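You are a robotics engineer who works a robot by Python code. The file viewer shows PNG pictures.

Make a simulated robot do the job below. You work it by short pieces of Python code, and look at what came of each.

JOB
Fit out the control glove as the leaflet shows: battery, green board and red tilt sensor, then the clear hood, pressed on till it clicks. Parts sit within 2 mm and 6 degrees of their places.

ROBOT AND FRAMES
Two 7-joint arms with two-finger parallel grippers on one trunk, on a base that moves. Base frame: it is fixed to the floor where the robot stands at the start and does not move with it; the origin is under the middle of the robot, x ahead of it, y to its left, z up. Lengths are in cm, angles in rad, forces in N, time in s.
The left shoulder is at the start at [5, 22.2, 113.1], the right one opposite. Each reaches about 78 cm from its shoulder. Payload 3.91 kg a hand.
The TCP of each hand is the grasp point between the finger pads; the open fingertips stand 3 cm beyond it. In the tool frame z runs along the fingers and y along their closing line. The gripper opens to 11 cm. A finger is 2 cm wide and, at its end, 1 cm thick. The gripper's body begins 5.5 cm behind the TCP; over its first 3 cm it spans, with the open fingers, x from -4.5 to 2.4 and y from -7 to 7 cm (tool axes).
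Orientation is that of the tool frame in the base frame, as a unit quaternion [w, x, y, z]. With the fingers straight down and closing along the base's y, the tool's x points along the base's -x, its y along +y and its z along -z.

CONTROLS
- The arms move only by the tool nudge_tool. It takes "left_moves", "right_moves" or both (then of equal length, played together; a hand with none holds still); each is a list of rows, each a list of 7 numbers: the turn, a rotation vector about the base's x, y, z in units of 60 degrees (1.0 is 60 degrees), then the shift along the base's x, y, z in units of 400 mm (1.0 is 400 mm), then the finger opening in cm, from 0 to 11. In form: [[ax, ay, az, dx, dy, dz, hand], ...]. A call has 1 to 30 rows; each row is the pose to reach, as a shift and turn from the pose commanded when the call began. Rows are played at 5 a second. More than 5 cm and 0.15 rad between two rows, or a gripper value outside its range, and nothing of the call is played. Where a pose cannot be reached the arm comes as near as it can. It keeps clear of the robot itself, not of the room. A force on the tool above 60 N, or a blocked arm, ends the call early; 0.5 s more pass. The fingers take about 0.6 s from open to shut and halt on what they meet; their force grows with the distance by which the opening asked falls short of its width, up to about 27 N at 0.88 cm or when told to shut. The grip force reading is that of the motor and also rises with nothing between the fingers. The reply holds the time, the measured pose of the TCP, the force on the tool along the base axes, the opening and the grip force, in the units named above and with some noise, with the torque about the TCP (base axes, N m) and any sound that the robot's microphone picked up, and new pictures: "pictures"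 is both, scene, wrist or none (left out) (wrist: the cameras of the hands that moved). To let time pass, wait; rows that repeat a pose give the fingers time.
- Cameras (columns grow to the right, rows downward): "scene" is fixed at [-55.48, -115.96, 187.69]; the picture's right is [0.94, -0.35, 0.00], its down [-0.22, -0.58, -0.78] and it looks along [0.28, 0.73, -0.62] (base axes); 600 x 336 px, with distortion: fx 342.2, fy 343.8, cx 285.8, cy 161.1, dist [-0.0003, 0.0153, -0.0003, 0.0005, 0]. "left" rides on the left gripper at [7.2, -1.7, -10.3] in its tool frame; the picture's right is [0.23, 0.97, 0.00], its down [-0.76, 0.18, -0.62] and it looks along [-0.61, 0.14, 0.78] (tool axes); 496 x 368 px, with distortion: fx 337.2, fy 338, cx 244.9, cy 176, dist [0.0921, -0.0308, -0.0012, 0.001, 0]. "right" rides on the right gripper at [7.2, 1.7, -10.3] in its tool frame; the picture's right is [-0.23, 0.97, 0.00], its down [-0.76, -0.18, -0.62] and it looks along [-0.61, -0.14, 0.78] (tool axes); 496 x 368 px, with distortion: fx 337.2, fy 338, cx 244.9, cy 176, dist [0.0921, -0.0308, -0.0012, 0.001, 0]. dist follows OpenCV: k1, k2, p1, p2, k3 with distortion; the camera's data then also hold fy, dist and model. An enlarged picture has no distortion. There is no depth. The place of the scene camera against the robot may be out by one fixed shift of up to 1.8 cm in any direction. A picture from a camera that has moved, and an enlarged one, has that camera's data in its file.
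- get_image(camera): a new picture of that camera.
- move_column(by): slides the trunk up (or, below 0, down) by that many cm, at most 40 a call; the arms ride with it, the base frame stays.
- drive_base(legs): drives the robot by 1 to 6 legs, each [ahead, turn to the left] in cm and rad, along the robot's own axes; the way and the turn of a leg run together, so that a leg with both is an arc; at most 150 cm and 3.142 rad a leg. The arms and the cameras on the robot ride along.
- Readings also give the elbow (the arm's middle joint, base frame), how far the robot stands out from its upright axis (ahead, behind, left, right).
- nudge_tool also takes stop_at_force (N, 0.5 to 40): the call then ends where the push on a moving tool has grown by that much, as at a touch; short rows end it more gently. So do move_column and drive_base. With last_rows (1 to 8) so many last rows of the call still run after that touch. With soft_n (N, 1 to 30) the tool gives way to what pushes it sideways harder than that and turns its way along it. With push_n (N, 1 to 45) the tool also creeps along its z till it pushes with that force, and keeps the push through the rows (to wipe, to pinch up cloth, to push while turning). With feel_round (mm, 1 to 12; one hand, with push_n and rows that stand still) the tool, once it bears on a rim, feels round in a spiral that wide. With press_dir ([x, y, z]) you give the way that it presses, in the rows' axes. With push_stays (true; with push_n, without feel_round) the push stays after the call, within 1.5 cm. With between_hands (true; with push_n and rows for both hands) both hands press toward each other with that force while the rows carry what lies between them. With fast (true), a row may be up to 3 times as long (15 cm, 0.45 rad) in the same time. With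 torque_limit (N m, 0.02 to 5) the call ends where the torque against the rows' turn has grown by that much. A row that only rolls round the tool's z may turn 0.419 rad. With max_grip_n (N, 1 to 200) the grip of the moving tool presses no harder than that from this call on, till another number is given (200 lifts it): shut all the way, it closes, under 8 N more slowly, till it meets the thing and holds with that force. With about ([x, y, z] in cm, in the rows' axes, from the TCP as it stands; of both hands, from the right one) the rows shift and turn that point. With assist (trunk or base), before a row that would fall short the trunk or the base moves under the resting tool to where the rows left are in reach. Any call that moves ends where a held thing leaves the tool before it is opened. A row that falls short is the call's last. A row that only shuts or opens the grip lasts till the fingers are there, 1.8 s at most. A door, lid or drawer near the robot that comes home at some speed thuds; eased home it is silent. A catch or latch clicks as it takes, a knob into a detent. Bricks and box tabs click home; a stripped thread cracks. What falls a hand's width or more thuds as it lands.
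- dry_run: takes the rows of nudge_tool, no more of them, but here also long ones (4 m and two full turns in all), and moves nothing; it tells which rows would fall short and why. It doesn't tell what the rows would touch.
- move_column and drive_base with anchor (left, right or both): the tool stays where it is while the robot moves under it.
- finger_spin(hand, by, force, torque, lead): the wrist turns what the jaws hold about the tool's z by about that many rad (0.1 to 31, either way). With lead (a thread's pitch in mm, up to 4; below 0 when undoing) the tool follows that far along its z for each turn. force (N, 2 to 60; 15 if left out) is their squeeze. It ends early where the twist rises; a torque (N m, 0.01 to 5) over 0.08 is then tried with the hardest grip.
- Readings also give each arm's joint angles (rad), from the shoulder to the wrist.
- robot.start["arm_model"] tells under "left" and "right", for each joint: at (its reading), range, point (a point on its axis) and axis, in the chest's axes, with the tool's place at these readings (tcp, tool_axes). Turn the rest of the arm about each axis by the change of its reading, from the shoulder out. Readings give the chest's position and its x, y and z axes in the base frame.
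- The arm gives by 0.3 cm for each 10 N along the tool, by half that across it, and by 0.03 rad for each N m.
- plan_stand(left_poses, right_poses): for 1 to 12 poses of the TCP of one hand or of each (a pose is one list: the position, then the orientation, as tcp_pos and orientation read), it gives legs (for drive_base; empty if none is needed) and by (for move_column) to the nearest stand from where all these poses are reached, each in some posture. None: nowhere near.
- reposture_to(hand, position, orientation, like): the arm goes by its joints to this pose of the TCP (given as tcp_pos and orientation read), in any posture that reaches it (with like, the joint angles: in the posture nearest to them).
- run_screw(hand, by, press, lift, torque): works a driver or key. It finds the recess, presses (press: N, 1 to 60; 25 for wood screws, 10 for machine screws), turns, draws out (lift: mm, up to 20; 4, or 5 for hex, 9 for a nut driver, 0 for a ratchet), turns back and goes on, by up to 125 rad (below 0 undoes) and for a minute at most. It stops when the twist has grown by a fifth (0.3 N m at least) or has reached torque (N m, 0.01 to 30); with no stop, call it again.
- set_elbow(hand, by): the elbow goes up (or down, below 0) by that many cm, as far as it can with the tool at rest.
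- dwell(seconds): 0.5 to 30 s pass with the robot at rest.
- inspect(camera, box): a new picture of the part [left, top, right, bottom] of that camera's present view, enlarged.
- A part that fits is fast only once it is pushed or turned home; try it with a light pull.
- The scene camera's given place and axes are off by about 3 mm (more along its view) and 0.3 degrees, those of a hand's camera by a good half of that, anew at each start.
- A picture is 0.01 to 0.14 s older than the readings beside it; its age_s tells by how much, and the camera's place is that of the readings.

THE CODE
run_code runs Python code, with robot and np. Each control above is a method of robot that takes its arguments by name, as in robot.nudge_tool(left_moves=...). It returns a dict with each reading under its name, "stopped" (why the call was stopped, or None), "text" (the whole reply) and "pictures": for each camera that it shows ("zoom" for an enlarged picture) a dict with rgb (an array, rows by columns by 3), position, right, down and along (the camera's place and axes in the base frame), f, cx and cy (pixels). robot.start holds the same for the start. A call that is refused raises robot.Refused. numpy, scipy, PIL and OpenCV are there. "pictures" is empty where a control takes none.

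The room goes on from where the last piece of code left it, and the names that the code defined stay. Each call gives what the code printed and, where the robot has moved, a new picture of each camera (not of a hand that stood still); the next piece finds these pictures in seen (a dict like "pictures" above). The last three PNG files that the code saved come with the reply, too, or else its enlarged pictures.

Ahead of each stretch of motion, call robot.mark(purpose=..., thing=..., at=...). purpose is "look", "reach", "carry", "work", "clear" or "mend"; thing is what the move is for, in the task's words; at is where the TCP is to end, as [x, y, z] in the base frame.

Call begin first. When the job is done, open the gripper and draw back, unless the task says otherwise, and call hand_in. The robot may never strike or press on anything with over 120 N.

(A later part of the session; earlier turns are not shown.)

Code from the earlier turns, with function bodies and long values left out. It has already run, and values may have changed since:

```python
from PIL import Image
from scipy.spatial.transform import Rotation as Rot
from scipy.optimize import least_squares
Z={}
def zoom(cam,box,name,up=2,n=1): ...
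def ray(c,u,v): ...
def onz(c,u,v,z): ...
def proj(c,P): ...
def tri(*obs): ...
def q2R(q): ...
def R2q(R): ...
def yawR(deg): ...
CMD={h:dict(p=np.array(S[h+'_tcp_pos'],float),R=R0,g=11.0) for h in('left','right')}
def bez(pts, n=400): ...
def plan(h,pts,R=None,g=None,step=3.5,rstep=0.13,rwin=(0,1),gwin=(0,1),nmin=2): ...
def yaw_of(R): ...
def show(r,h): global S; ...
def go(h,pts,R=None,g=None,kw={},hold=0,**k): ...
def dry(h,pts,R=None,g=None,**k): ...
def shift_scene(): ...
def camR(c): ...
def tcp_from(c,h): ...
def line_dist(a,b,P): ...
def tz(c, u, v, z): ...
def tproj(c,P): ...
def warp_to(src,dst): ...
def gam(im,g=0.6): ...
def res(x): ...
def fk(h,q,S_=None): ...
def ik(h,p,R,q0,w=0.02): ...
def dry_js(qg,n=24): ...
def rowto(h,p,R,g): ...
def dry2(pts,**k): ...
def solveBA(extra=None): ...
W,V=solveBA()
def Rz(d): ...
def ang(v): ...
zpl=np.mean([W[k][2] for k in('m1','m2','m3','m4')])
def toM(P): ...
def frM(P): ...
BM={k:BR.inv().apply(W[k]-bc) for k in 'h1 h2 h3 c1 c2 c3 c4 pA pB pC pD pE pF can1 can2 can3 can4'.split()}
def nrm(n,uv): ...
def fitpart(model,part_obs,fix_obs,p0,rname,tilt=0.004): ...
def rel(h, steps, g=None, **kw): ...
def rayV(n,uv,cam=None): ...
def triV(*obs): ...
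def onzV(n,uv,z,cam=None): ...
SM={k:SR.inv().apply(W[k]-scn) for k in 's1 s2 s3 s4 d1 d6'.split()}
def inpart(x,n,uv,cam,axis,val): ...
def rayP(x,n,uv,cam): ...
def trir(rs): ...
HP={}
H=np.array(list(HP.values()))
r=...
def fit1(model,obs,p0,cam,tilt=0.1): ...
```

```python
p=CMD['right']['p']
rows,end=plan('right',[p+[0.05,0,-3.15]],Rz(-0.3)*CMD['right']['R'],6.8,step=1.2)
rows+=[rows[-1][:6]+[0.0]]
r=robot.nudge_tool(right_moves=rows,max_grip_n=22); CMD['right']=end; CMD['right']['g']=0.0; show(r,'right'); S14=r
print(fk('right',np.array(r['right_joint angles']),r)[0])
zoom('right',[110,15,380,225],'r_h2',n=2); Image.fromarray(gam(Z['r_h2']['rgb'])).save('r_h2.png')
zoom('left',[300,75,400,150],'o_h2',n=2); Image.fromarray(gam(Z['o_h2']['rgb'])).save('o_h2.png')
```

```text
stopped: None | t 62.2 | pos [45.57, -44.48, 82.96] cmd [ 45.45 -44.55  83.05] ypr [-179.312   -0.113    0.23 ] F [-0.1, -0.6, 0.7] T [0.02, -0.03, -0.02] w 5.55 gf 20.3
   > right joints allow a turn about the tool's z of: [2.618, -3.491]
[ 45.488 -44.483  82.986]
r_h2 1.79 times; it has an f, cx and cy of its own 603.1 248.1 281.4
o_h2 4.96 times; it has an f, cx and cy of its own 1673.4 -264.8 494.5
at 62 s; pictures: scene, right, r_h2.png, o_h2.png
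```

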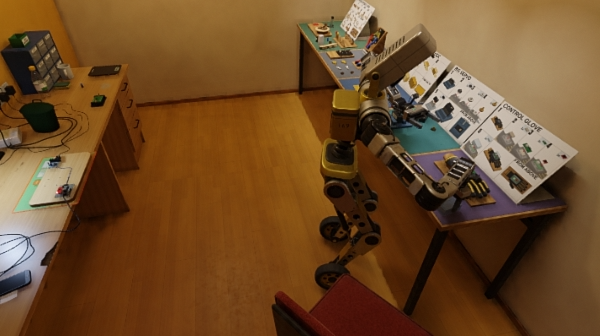

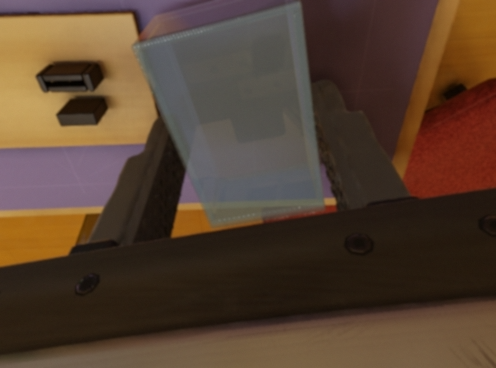

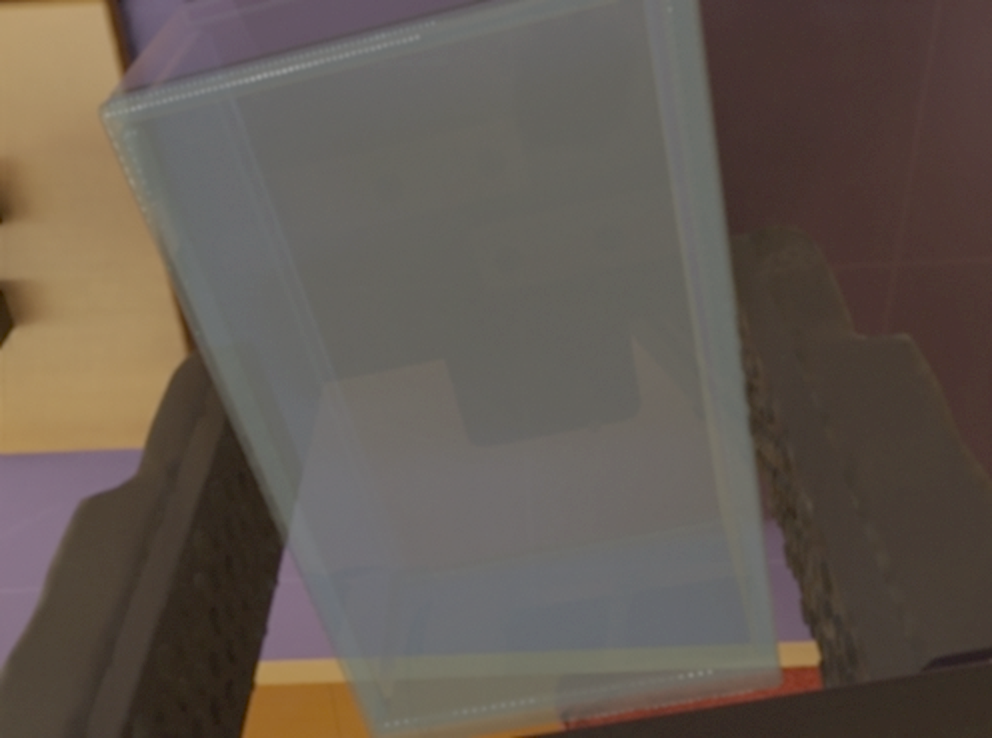

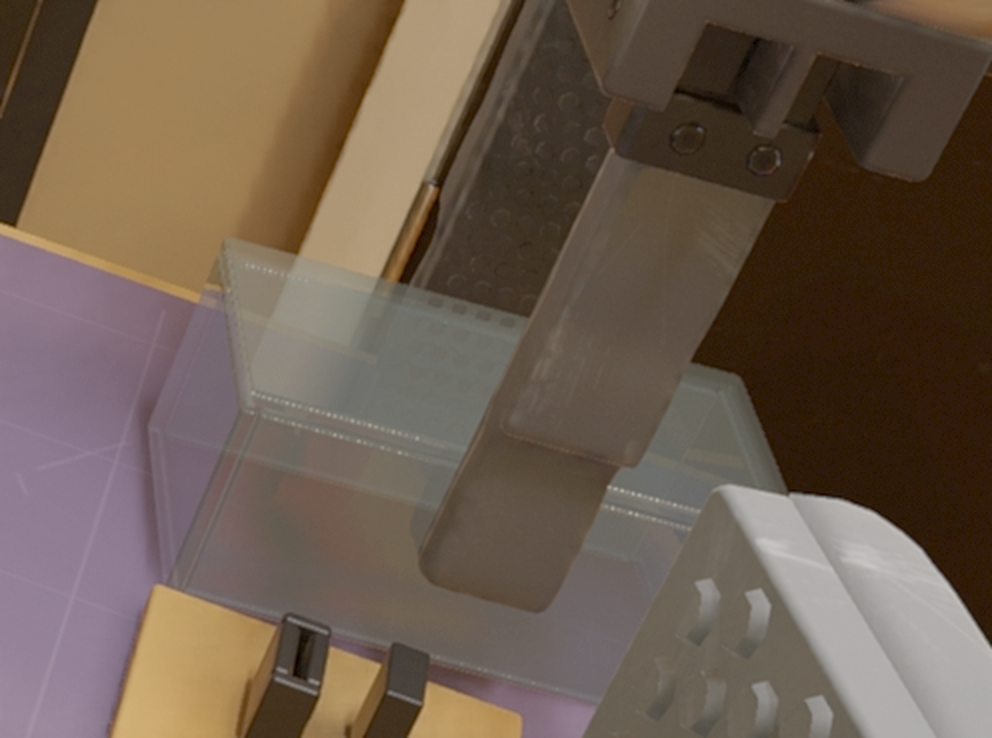

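```python
for z in (1.1,1.2,1.3):
    a,c=[tz('r_h2',*uv,z) for uv in[(98,112),(782,690)]]; print(z,a,c,(a+c)/2,a-c)
p=CMD['right']['p']; T=np.array([64.33,-32.55,p[2]])
robot.mark(purpose='carry',thing='clear hood',at=[64.33,-32.55,90.0])
r=go('right',[p+[0,0,13.5],T+[0,0,13.5],T+[0,0,11],T+[0,0,9.1]],yawR(-99.6),step=2.6,rwin=(0.15,0.82),rstep=0.14); S15=r
print(fk('right',np.array(r['right_joint angles']),r)[0])
zoom('right',[110,0,380,235],'r_h3',n=2); Image.fromarray(gam(Z['r_h3']['rgb'])).save('r_h3.png')
zoom('left',[178,25,272,122],'o_h3',n=3); Image.fromarray(gam(Z['o_h3']['rgb'],0.8)).save('o_h3.png')
zoom('right',[128,0,310,80],'r_h4',n=3); Image.fromarray(gam(Z['r_h4']['rgb'],0.8)).save('r_h4.png')
```

```text
1.1 [ 4.409 -2.774  1.1  ] [-4.615  2.805  1.1  ] [-0.103  0.016  1.1  ] [ 9.025 -5.578  0.   ]
1.2 [ 4.385 -2.813  1.2  ] [-4.719  2.814  1.2  ] [-0.167  0.001  1.2  ] [ 9.104 -5.627 -0.   ]
1.3 [ 4.361 -2.852  1.3  ] [-4.823  2.824  1.3  ] [-0.231 -0.014  1.3  ] [ 9.183 -5.676  0.   ]
20 rows
stopped: None | t 66.7 | pos [64.31, -32.64, 92.1] cmd [ 64.33 -32.55  92.15] ypr [-99.406   0.013  -0.161] F [-0.5, -0.4, -0.8] T [-0.03, 0.0, 0.0] w 5.55 gf 21.2
   > right joints allow a turn about the tool's z of: [4.014, -2.094]
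[ 64.303 -32.631  92.11 ]
r_h3 1.60 times; it has an f, cx and cy of its own 540.1 248.1 274.7
o_h3 3.90 times; it has an f, cx and cy of its own 1316.5 325.1 577.7
r_h4 2.76 times; it has an f, cx and cy of its own 932.1 318.1 520.9
at 67 s; pictures: scene, right, r_h3.png, o_h3.png, r_h4.png
```

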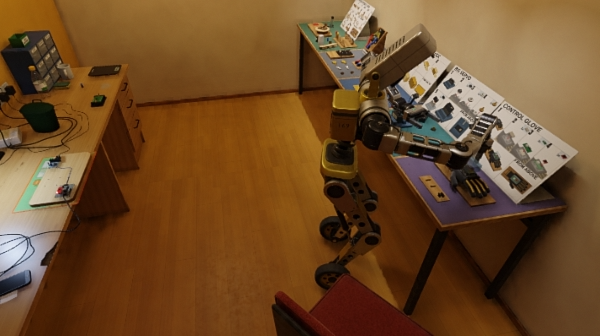

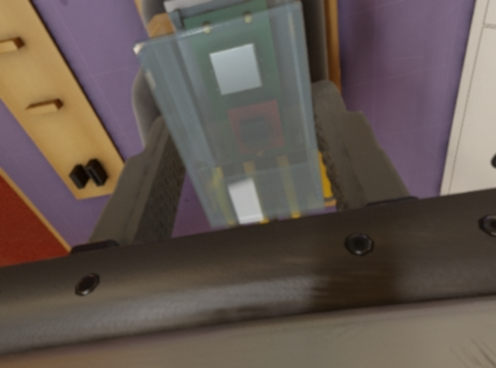

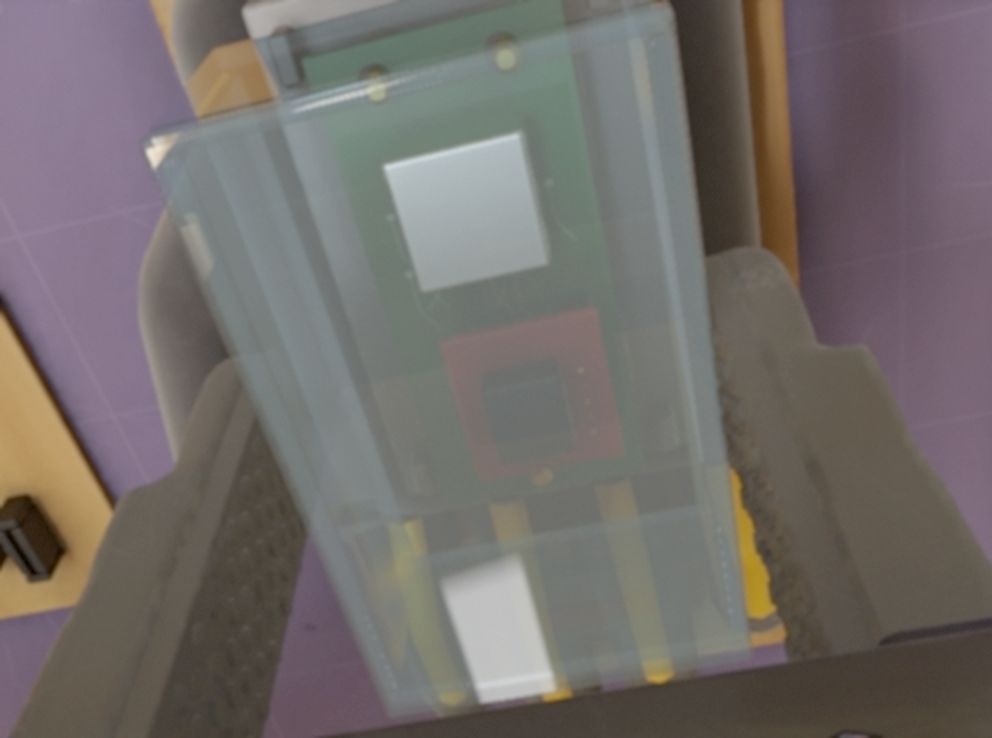

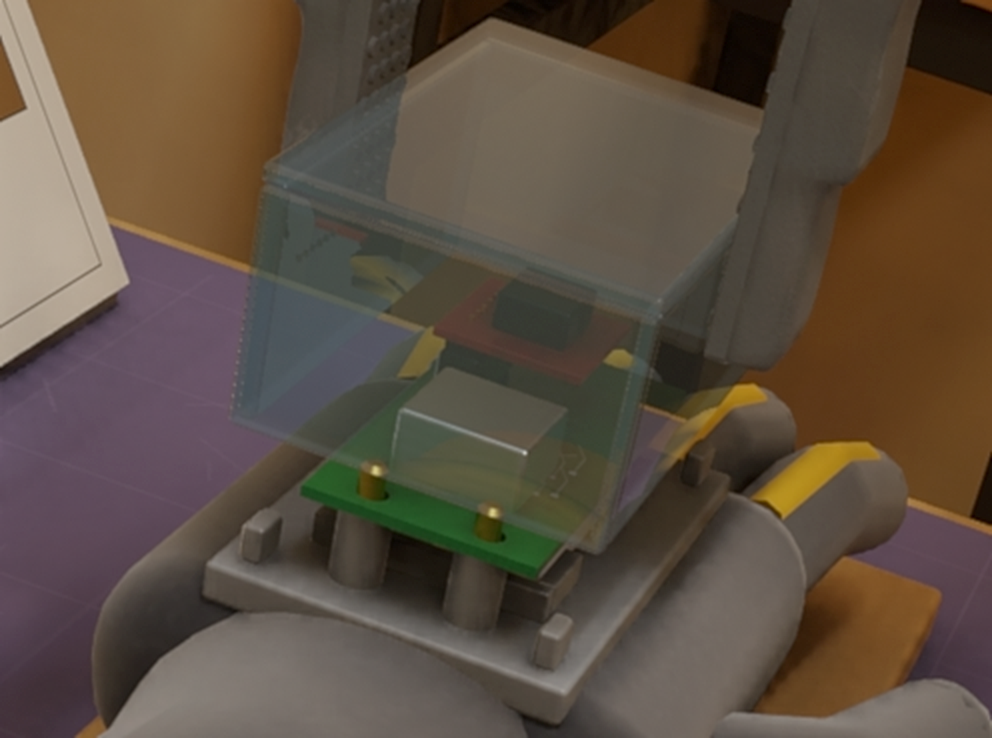

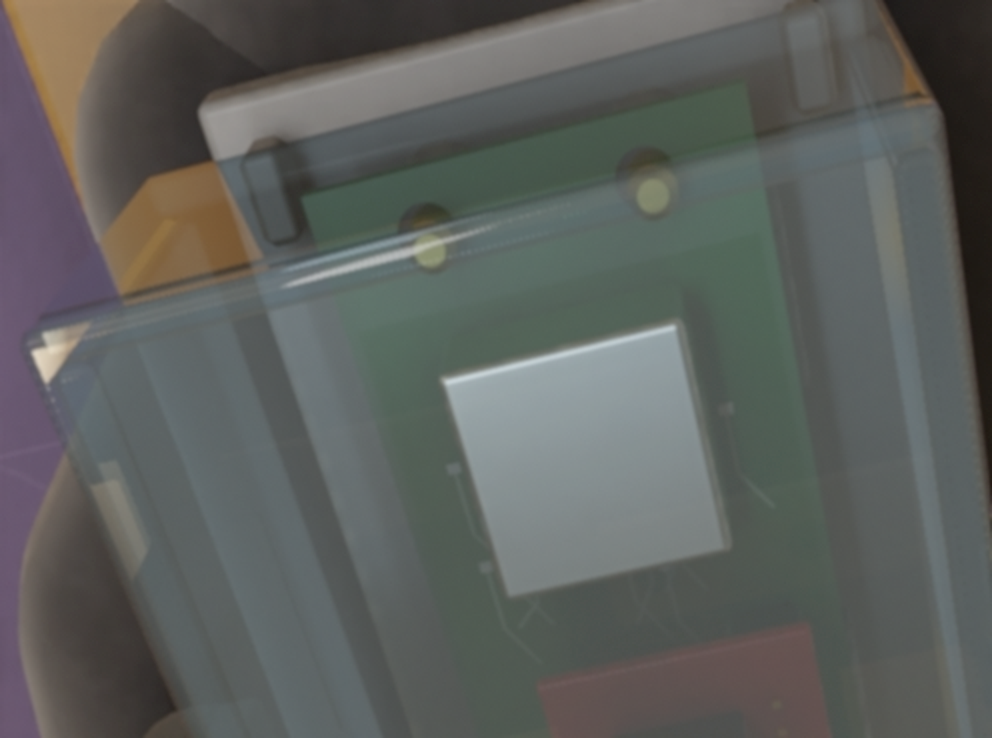

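```python
def hoodM(h): return {('%s%s%s'%(t,a,b)):np.array([sx*2.8,sy*4.5,z]) for t,z in(('b',0),('t',h)) for a,sx in(('-',-1),('+',1)) for b,sy in(('-',-1),('+',1))}
poh=[('t-+','r_h4',(17,346)),('t++','r_h4',(945,112)),('b-+','r_h4',(146,177)),('t--','r_h3',(389,718)),('t+-','r_h3',(753,659)),
('b++','o_h3',(228,419)),('b-+','o_h3',(597,557)),('t+-','o_h3',(492,16)),('t++','o_h3',(264,167)),('t-+','o_h3',(660,301))]
foh=[('pin2','r_h4',(429,252)),('pin3','r_h4',(652,197)),('pin1','r_h3',(544,480)),('m3','r_h4',(196,111)),('m4','o_h3',(205,563)),('m3','o_h3',(566,696)),('m1','o_h3',(730,477)),('pin2','o_h3',(491,506)),('pin3','o_h3',(374,464))]
for h in (3.5,3.55,3.6): 
    xh,Ch=fitpart(hoodM(h),poh,foh,[0,0,2.1],'r_h4',tilt=0.01)
print('rim inner',inpart(xh,'o_h3',(492,40),Ch['left'],2,3.35),inpart(xh,'o_h3',(248,417),Ch['left'],2,0.0))
print('wall',tz('r_h2',697,10,1.1),tz('r_h2',667,10,1.35), tz('r_h2',560,715,1.1), tz('r_h2',560,690,1.35))
```

```text
pos in mount [ 0.011 -0.032  2.263] rot deg [-0.033 -0.545  0.013] sd [0.023 0.022 0.036] [0.281 0.368 0.181]
cam corr [ 0.057 -0.119 -0.049] [-0.094 -0.003 -0.156] [-0.012 -0.006  0.005] rms 1.397413503313577 [('t-+', 'r_h4', array([ 0.8, -2.2])), ('b-+', 'r_h4', array([-1.4,  4. ])), ('b++', 'o_h3', array([-1.4, -2. ])), ('b-+', 'o_h3', array([ 1.3, -2.7])), ('t+-', 'o_h3', array([-0.7,  4. ])), ('t-+', 'o_h3', array([0.1, 3.4])), ('pin3', 'r_h4', array([1.6, 0.1]))]
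pos in mount [ 0.009 -0.029  2.226] rot deg [-0.018 -0.478  0.009] sd [0.021 0.021 0.035] [0.273 0.315 0.18 ]
cam corr [ 0.058 -0.117 -0.038] [-0.096 -0.007 -0.159] [-0.012 -0.005  0.005] rms 1.1706285183432652 [('t-+', 'r_h4', array([ 0.7, -2. ])), ('b-+', 'r_h4', array([-1. ,  3.2])), ('b++', 'o_h3', array([-1.5, -0.7])), ('b-+', 'o_h3', array([ 1.1, -1.6])), ('t+-', 'o_h3', array([-0.7,  3.7])), ('t-+', 'o_h3', array([0.1, 2.7]))]
pos in mount [ 0.011 -0.021  2.207] rot deg [ 0.017 -0.456  0.007] sd [0.02  0.02  0.032] [0.264 0.264 0.178]
cam corr [ 0.059 -0.112 -0.012] [-0.096 -0.023 -0.165] [-0.012 -0.004  0.005] rms 0.971153721861507 [('t-+', 'r_h4', array([ 0.4, -1.7])), ('b-+', 'r_h4', array([-0.7,  2.3])), ('b++', 'o_h3', array([-1.8, -0. ])), ('t+-', 'o_h3', array([-0.7,  2.8])), ('t++', 'o_h3', array([-1.1, -2.1]))]
rim inner [ 2.712 -4.468  3.35 ] [ 2.579  4.19  -0.   ]
wall [4.031 2.773 1.1  ] [4.023 2.532 1.35 ] [-4.413 -0.143  1.1  ] [-4.196 -0.09   1.35 ]
at 67 s; pictures: none, as the robot has not moved
```

```python
r=rel('right',[[0,0.0,-0.4],[0,0.0,-0.9],[0,0.0,-1.35],[0,0.0,-1.65],[0,0.0,-1.9],[0,0.0,-2.15],[0,0.0,-2.35]],stop_at_force=5); S16=r
zoom('left',[178,40,272,122],'o_h5',n=3); Image.fromarray(gam(Z['o_h5']['rgb'],0.8)).save('o_h5.png')
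zoom('right',[128,0,310,80],'r_h5',n=3); Image.fromarray(gam(Z['r_h5']['rgb'],0.8)).save('r_h5.png')
```

```text
stopped: stopped in row 7 (right hand): the force on the tool changed by as much as was asked; the commanded pose now lies on the row's line, as far along as the tool got | t 68.6 | pos [64.38, -32.61, 90.11] cmd [ 64.38 -32.61  90.11] ypr [-99.494   0.087  -0.074] F [0.0, -1.3, -1.4] T [-0.01, 0.01, -0.03] w 5.55 gf 21.2
   > right joints allow a turn about the tool's z of: [4.014, -2.094]
   > stopped in row 7 (right hand): the force on the tool changed by as much as was asked; the commanded pose now lies on the row's line, as far along as the tool got
fk [ 64.305 -32.612  90.186]
o_h5 4.61 times; it has an f, cx and cy of its own 1552.9 339.0 615.2
r_h5 2.76 times; it has an f, cx and cy of its own 932.1 318.1 520.9
at 69 s; pictures: scene, right, left, o_h5.png, r_h5.png
```

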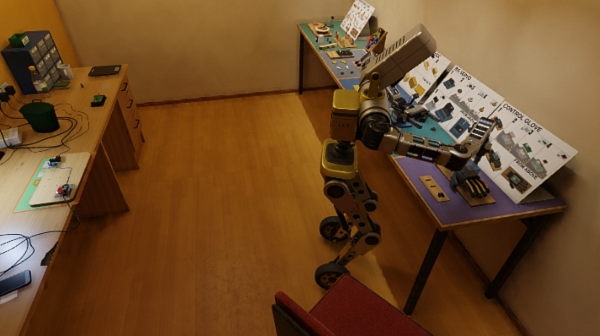

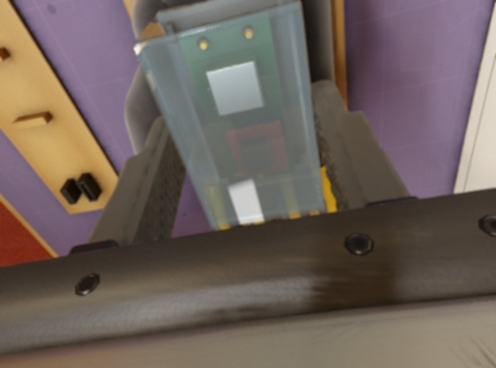

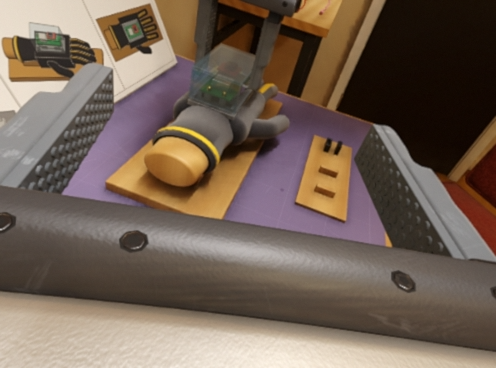

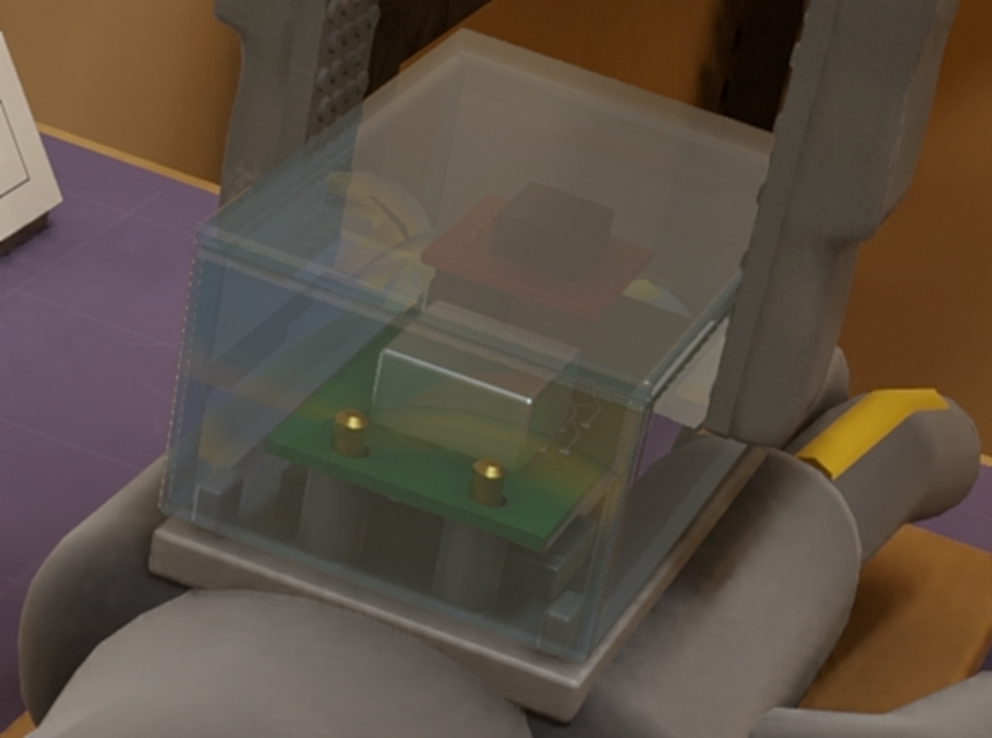

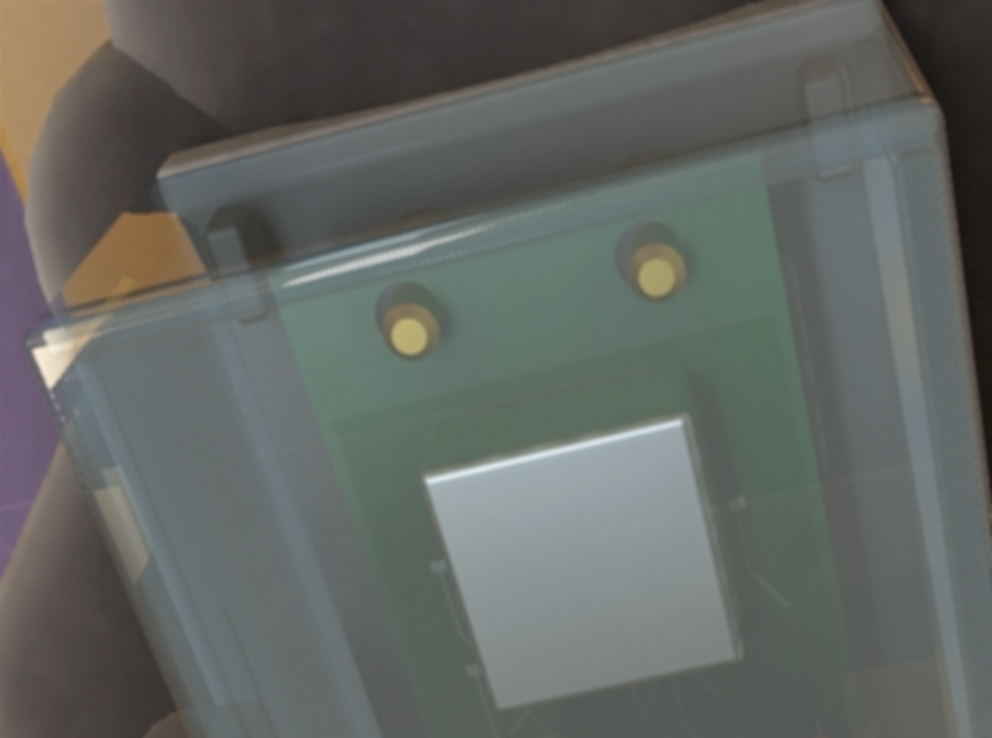

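```python
robot.mark(purpose='work',thing='clear hood',at=[64.33,-32.58,89.85])
r=rel('right',[[0,0,-0.25],[0,0,-0.5],[0,0,-0.72],[0,0,-0.92],[0,0,-1.1]],stop_at_force=30); S17=r
zoom('left',[178,40,272,122],'o_h6',n=3); Image.fromarray(gam(Z['o_h6']['rgb'],0.8)).save('o_h6.png')
zoom('right',[128,0,310,80],'r_h6',n=3); Image.fromarray(gam(Z['r_h6']['rgb'],0.8)).save('r_h6.png')
```

```text
stopped: None | t 69.8 | pos [64.32, -32.68, 89.93] cmd [ 64.38 -32.61  89.01] ypr [-99.494   0.087  -0.074] F [-2.8, -3.6, 11.9] T [0.1, 0.21, -0.02] w 5.55 gf 20.7
   > right joints allow a turn about the tool's z of: [4.189, -2.094]
   > heard: snap
fk [ 64.376 -32.58   89.88 ]
o_h6 4.61 times; it has an f, cx and cy of its own 1552.9 339.0 615.2
r_h6 2.76 times; it has an f, cx and cy of its own 932.1 318.1 520.9
at 70 s; pictures: scene, left, o_h6.png, r_h6.png
```

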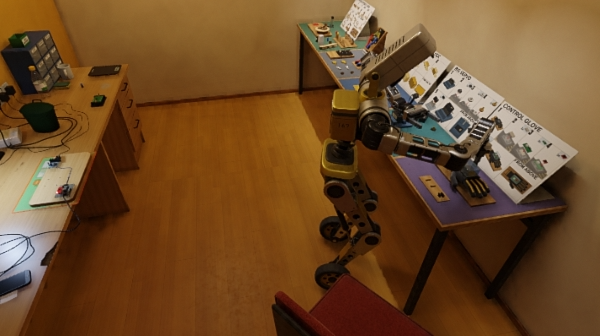

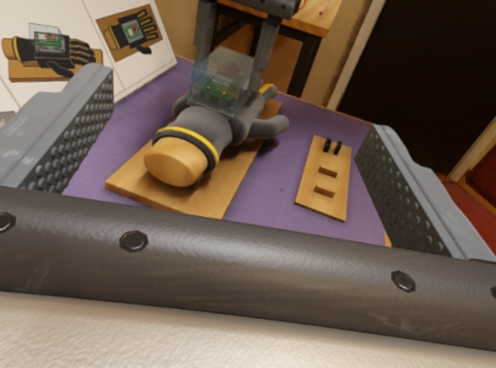

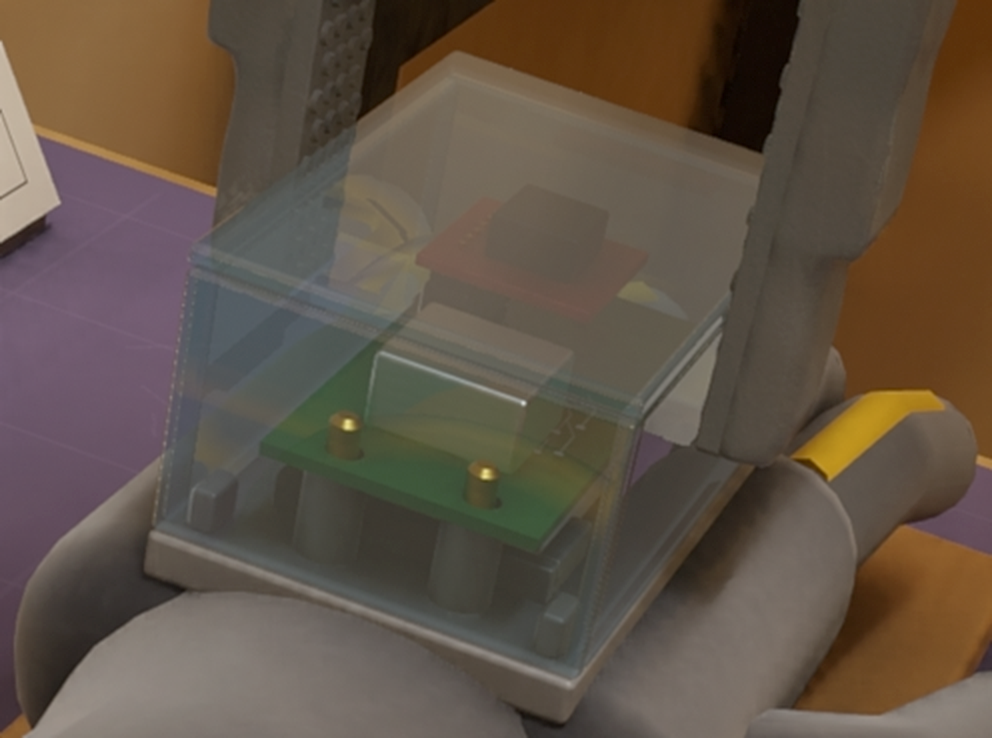

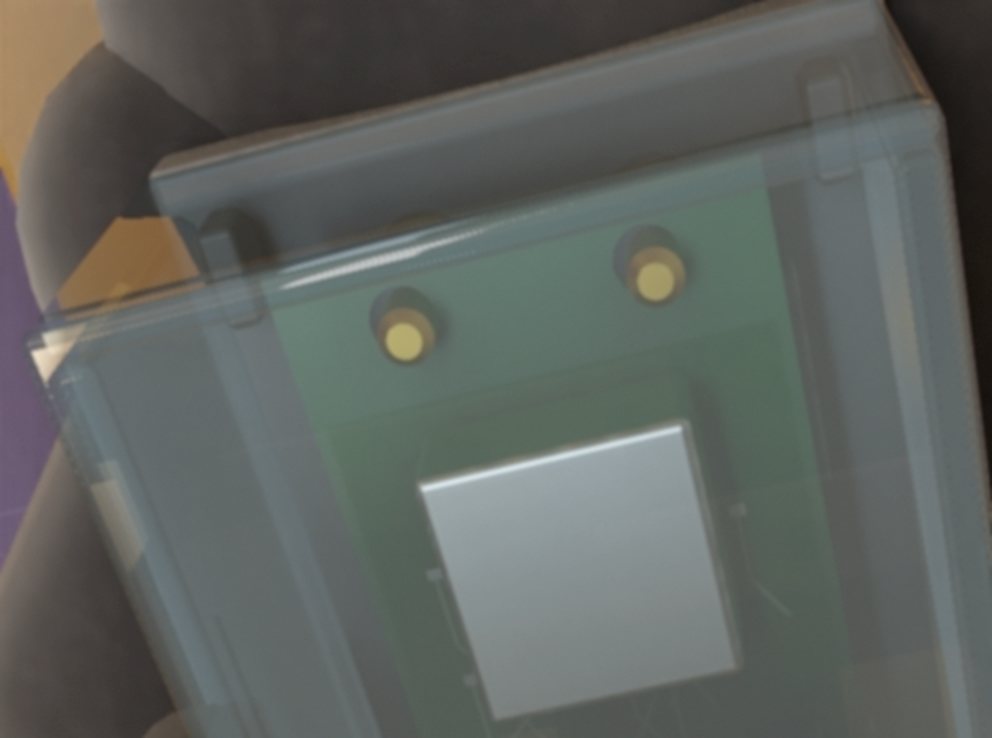

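```python
r=rel('right',[[0,0,0.4],[-0.02,0,0.75],[-0.03,0,0.98],[-0.03,0,1.12]]); S18=r
zoom('left',[178,40,272,122],'o_h7',n=3); Image.fromarray(gam(Z['o_h7']['rgb'],0.8)).save('o_h7.png')
```

```text
stopped: None | t 70.8 | pos [64.32, -32.68, 89.93] cmd [ 64.35  -32.605  90.13 ] ypr [-99.494   0.087  -0.074] F [0.2, -2.2, -9.5] T [0.07, -0.12, -0.01] w 5.55 gf 21.0
   > right joints allow a turn about the tool's z of: [4.014, -2.094]
fk [ 64.381 -32.602  89.946]
o_h7 4.61 times; it has an f, cx and cy of its own 1552.9 339.0 615.2
at 71 s; pictures: scene, left, o_h7.png
```

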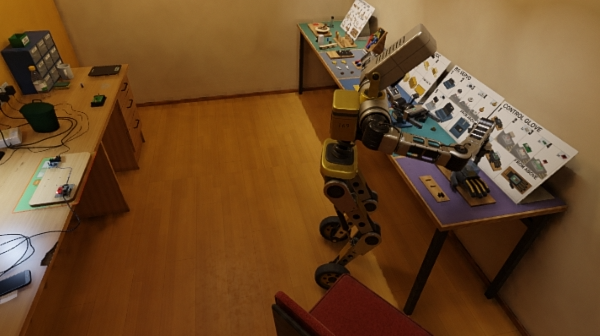

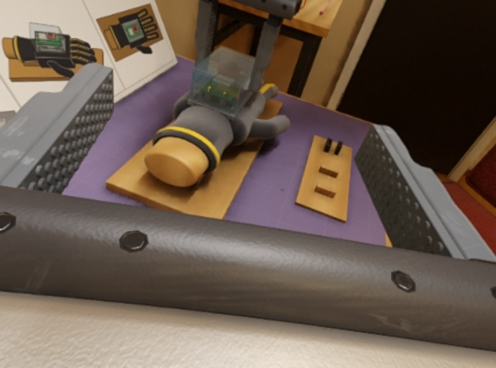

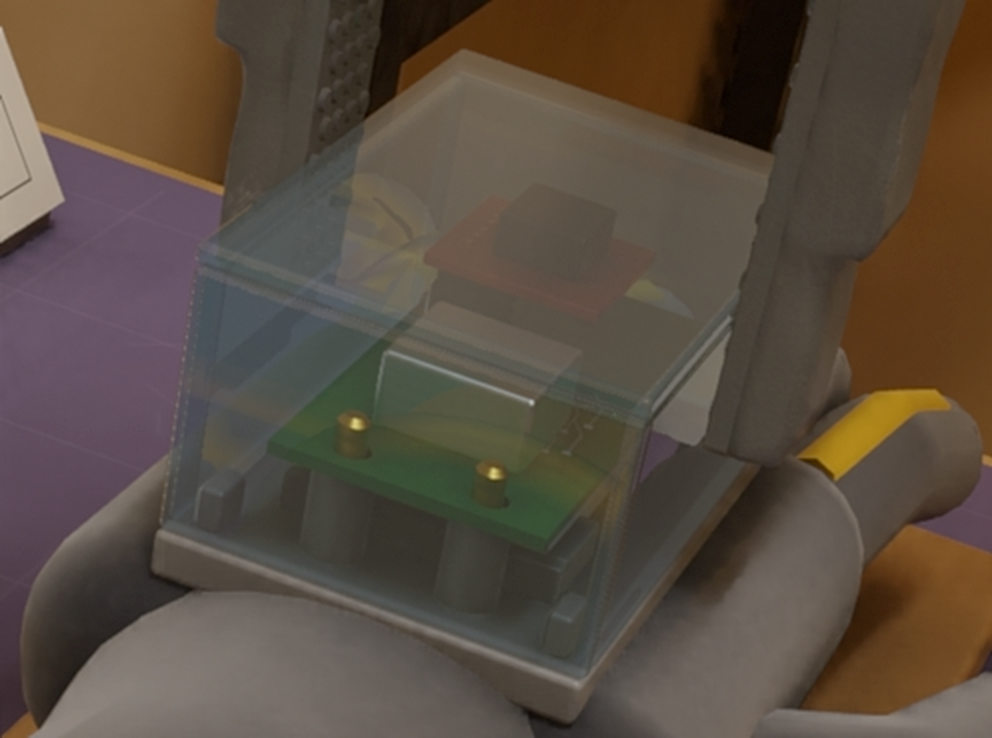

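```python
robot.mark(purpose='clear',thing='clear hood',at=[57,-33,102])
rows=[[0,0,0,0,0,-0.4/40,0.0],[0,0,0,0,0,-0.4/40,8.0]]
r=robot.nudge_tool(right_moves=rows); CMD['right']['p']=CMD['right']['p']+[0,0,-0.4]; CMD['right']['g']=8.0; show(r,'right')
if r['right_gripper_width']>7:
    p=CMD['right']['p']
    r=go('right',[p+[0,0,9],[57,-33,102]],None,11,step=2.6); S19=r
zoom('left',[178,40,272,122],'o_f',n=3); Image.fromarray(gam(Z['o_f']['rgb'],0.8)).save('o_f.png')
zoom('right',[240,0,420,110],'r_f',n=3); Image.fromarray(gam(Z['r_f']['rgb'],0.8)).save('r_f.png')
zoom('scene',[435,148,495,196],'s_f',n=3); Image.fromarray(gam(Z['s_f']['rgb'],0.8)).save('s_f.png')
```

```text
stopped: None | t 72.1 | pos [64.36, -32.56, 89.91] cmd [ 64.35  -32.605  89.73 ] ypr [-99.494   0.087  -0.074] F [0.7, -0.3, -0.3] T [0.02, -0.02, 0.03] w 8.04 gf 0.1
   > right joints allow a turn about the tool's z of: [4.014, -2.094]
8 rows
stopped: None | t 74.0 | pos [56.68, -32.96, 102.33] cmd [ 57. -33. 102.] ypr [-99.568  -0.087   0.074] F [0.7, 0.9, 0.0] T [0.0, -0.05, 0.01] w 10.9 gf 0.1
   > right joints allow a turn about the tool's z of: [3.665, -2.269]
o_f 4.61 times; it has an f, cx and cy of its own 1552.9 339.0 615.2
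r_f 2.83 times; it has an f, cx and cy of its own 952.9 13.6 517.2
s_f 6.96 times; it has an f, cx and cy of its own 2380.8 -943.9 90.5
at 74 s; pictures: scene, right, left, o_f.png, r_f.png, s_f.png
```

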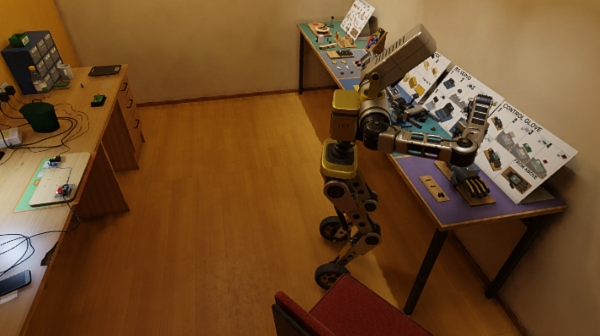

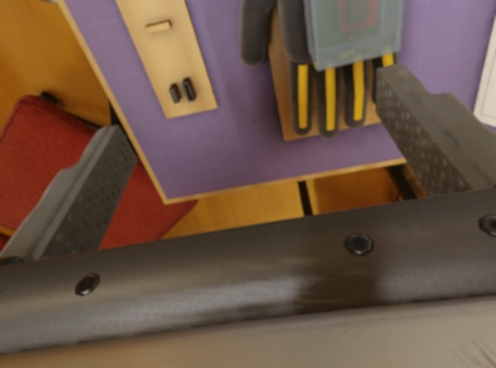

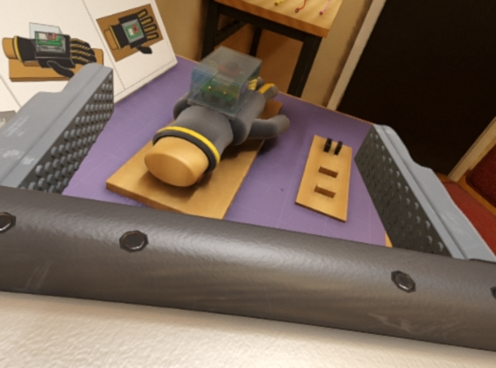

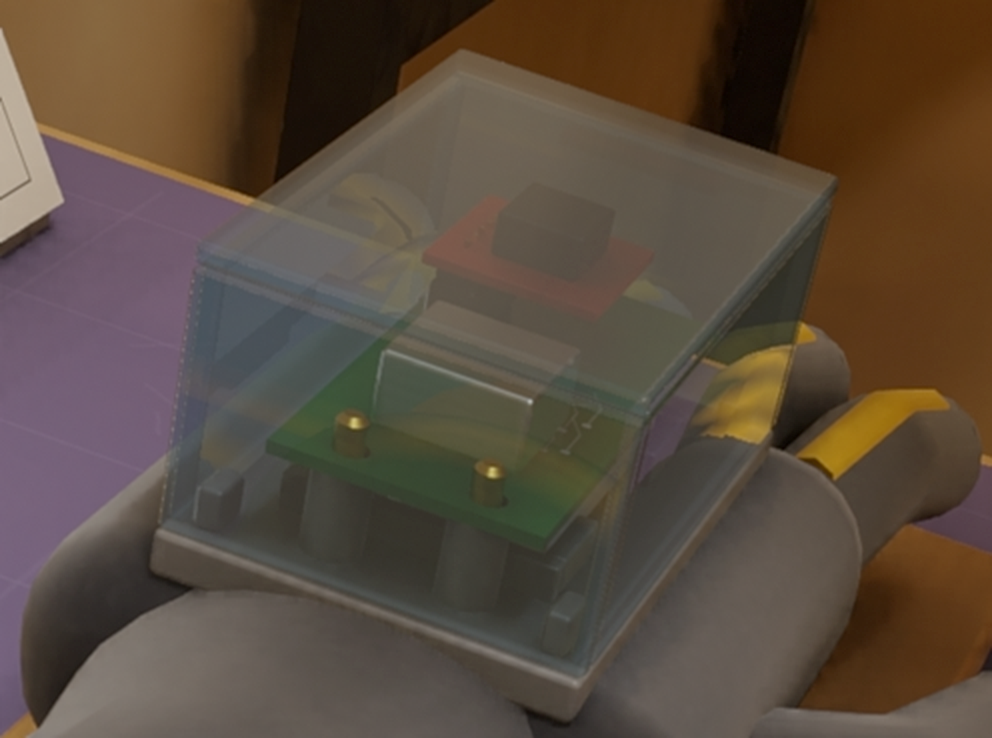

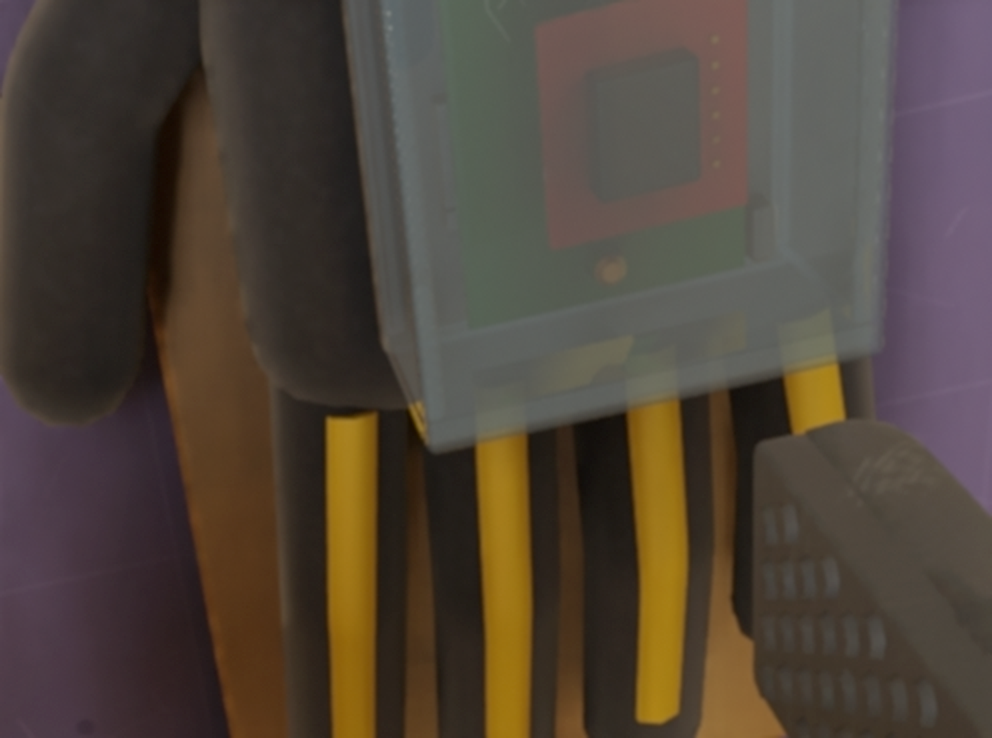

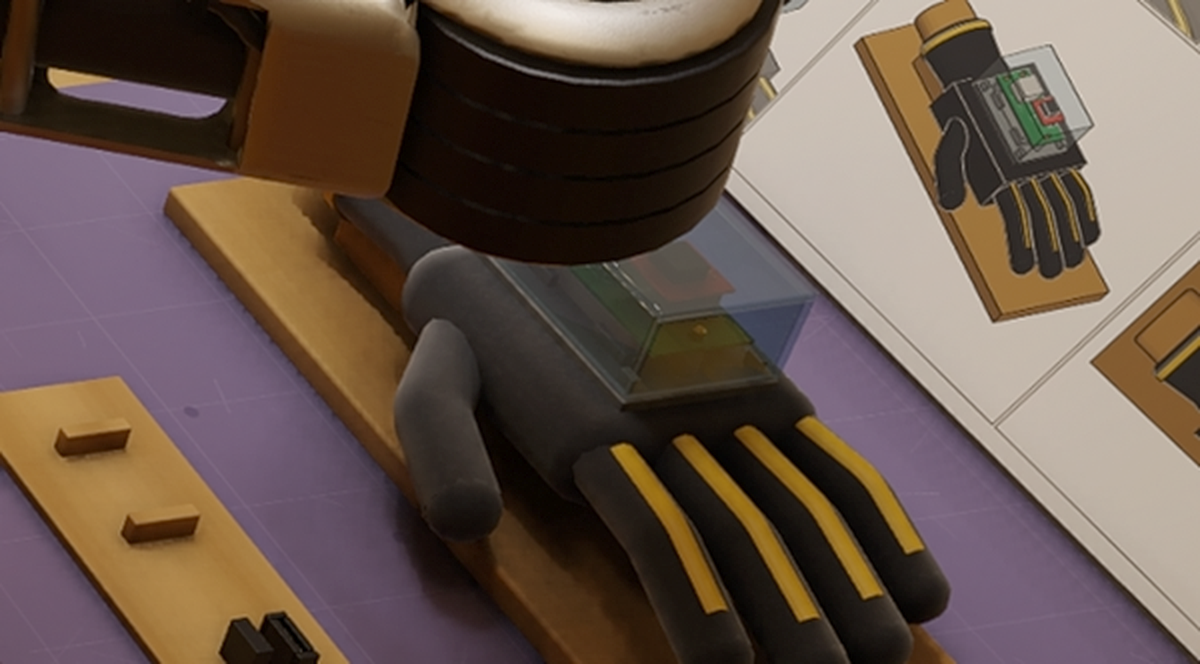

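```python
poh=[('t--','r_f',(430,455)),('t+-','r_f',(883,350)),('t+-','o_f',(461,47)),('t--','o_f',(841,178)),('t++','o_f',(197,244)),('t-+','o_f',(647,406)),('b++','o_f',(157,528)),('b-+','o_f',(584,683))]
foh=[('pin1','r_f',(613,272)),('m1','r_f',(384,352)),('m4','o_f',(155,532)),('m3','o_f',(582,689)),('m1','o_f',(774,431)),('pin2','o_f',(491,463)),('pin3','o_f',(353,414))]
xh,Ch=fitpart(hoodM(3.6),poh,foh,[0,0,0],'r_f',tilt=0.02)
zoom('scene',[335,65,455,165],'s_end')
```

```text
pos in mount [-0.014 -0.003  0.116] rot deg [-0.441 -0.182  0.294] sd [0.022 0.043 0.028] [0.182 0.245 0.183]
cam corr [0.009 0.042 0.023] [-0.013 -0.054 -0.034] [-0.01  -0.006 -0.002] rms 0.6591152279087208 [('t-+', 'o_f', array([1.6, 0.1]))]
s_end 3.34 times; it has an f, cx and cy of its own 1142.2 -64.0 318.9
at 74 s; pictures: s_end.png
```

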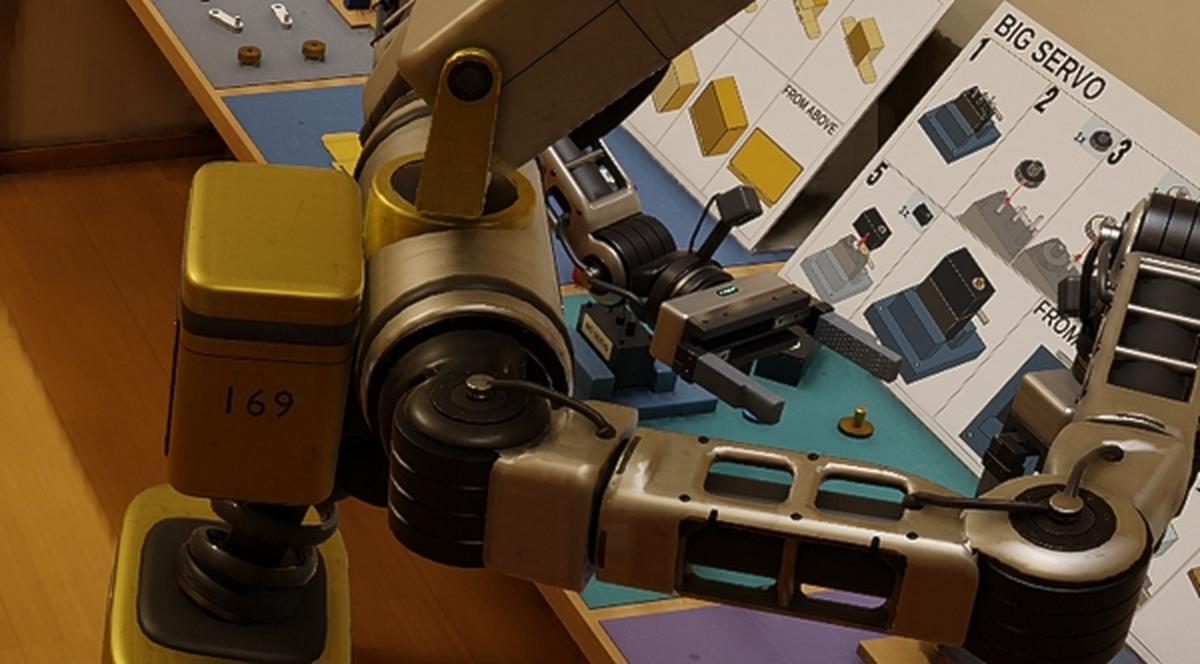

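Request:
hand_in()

```text
Handed in.
```

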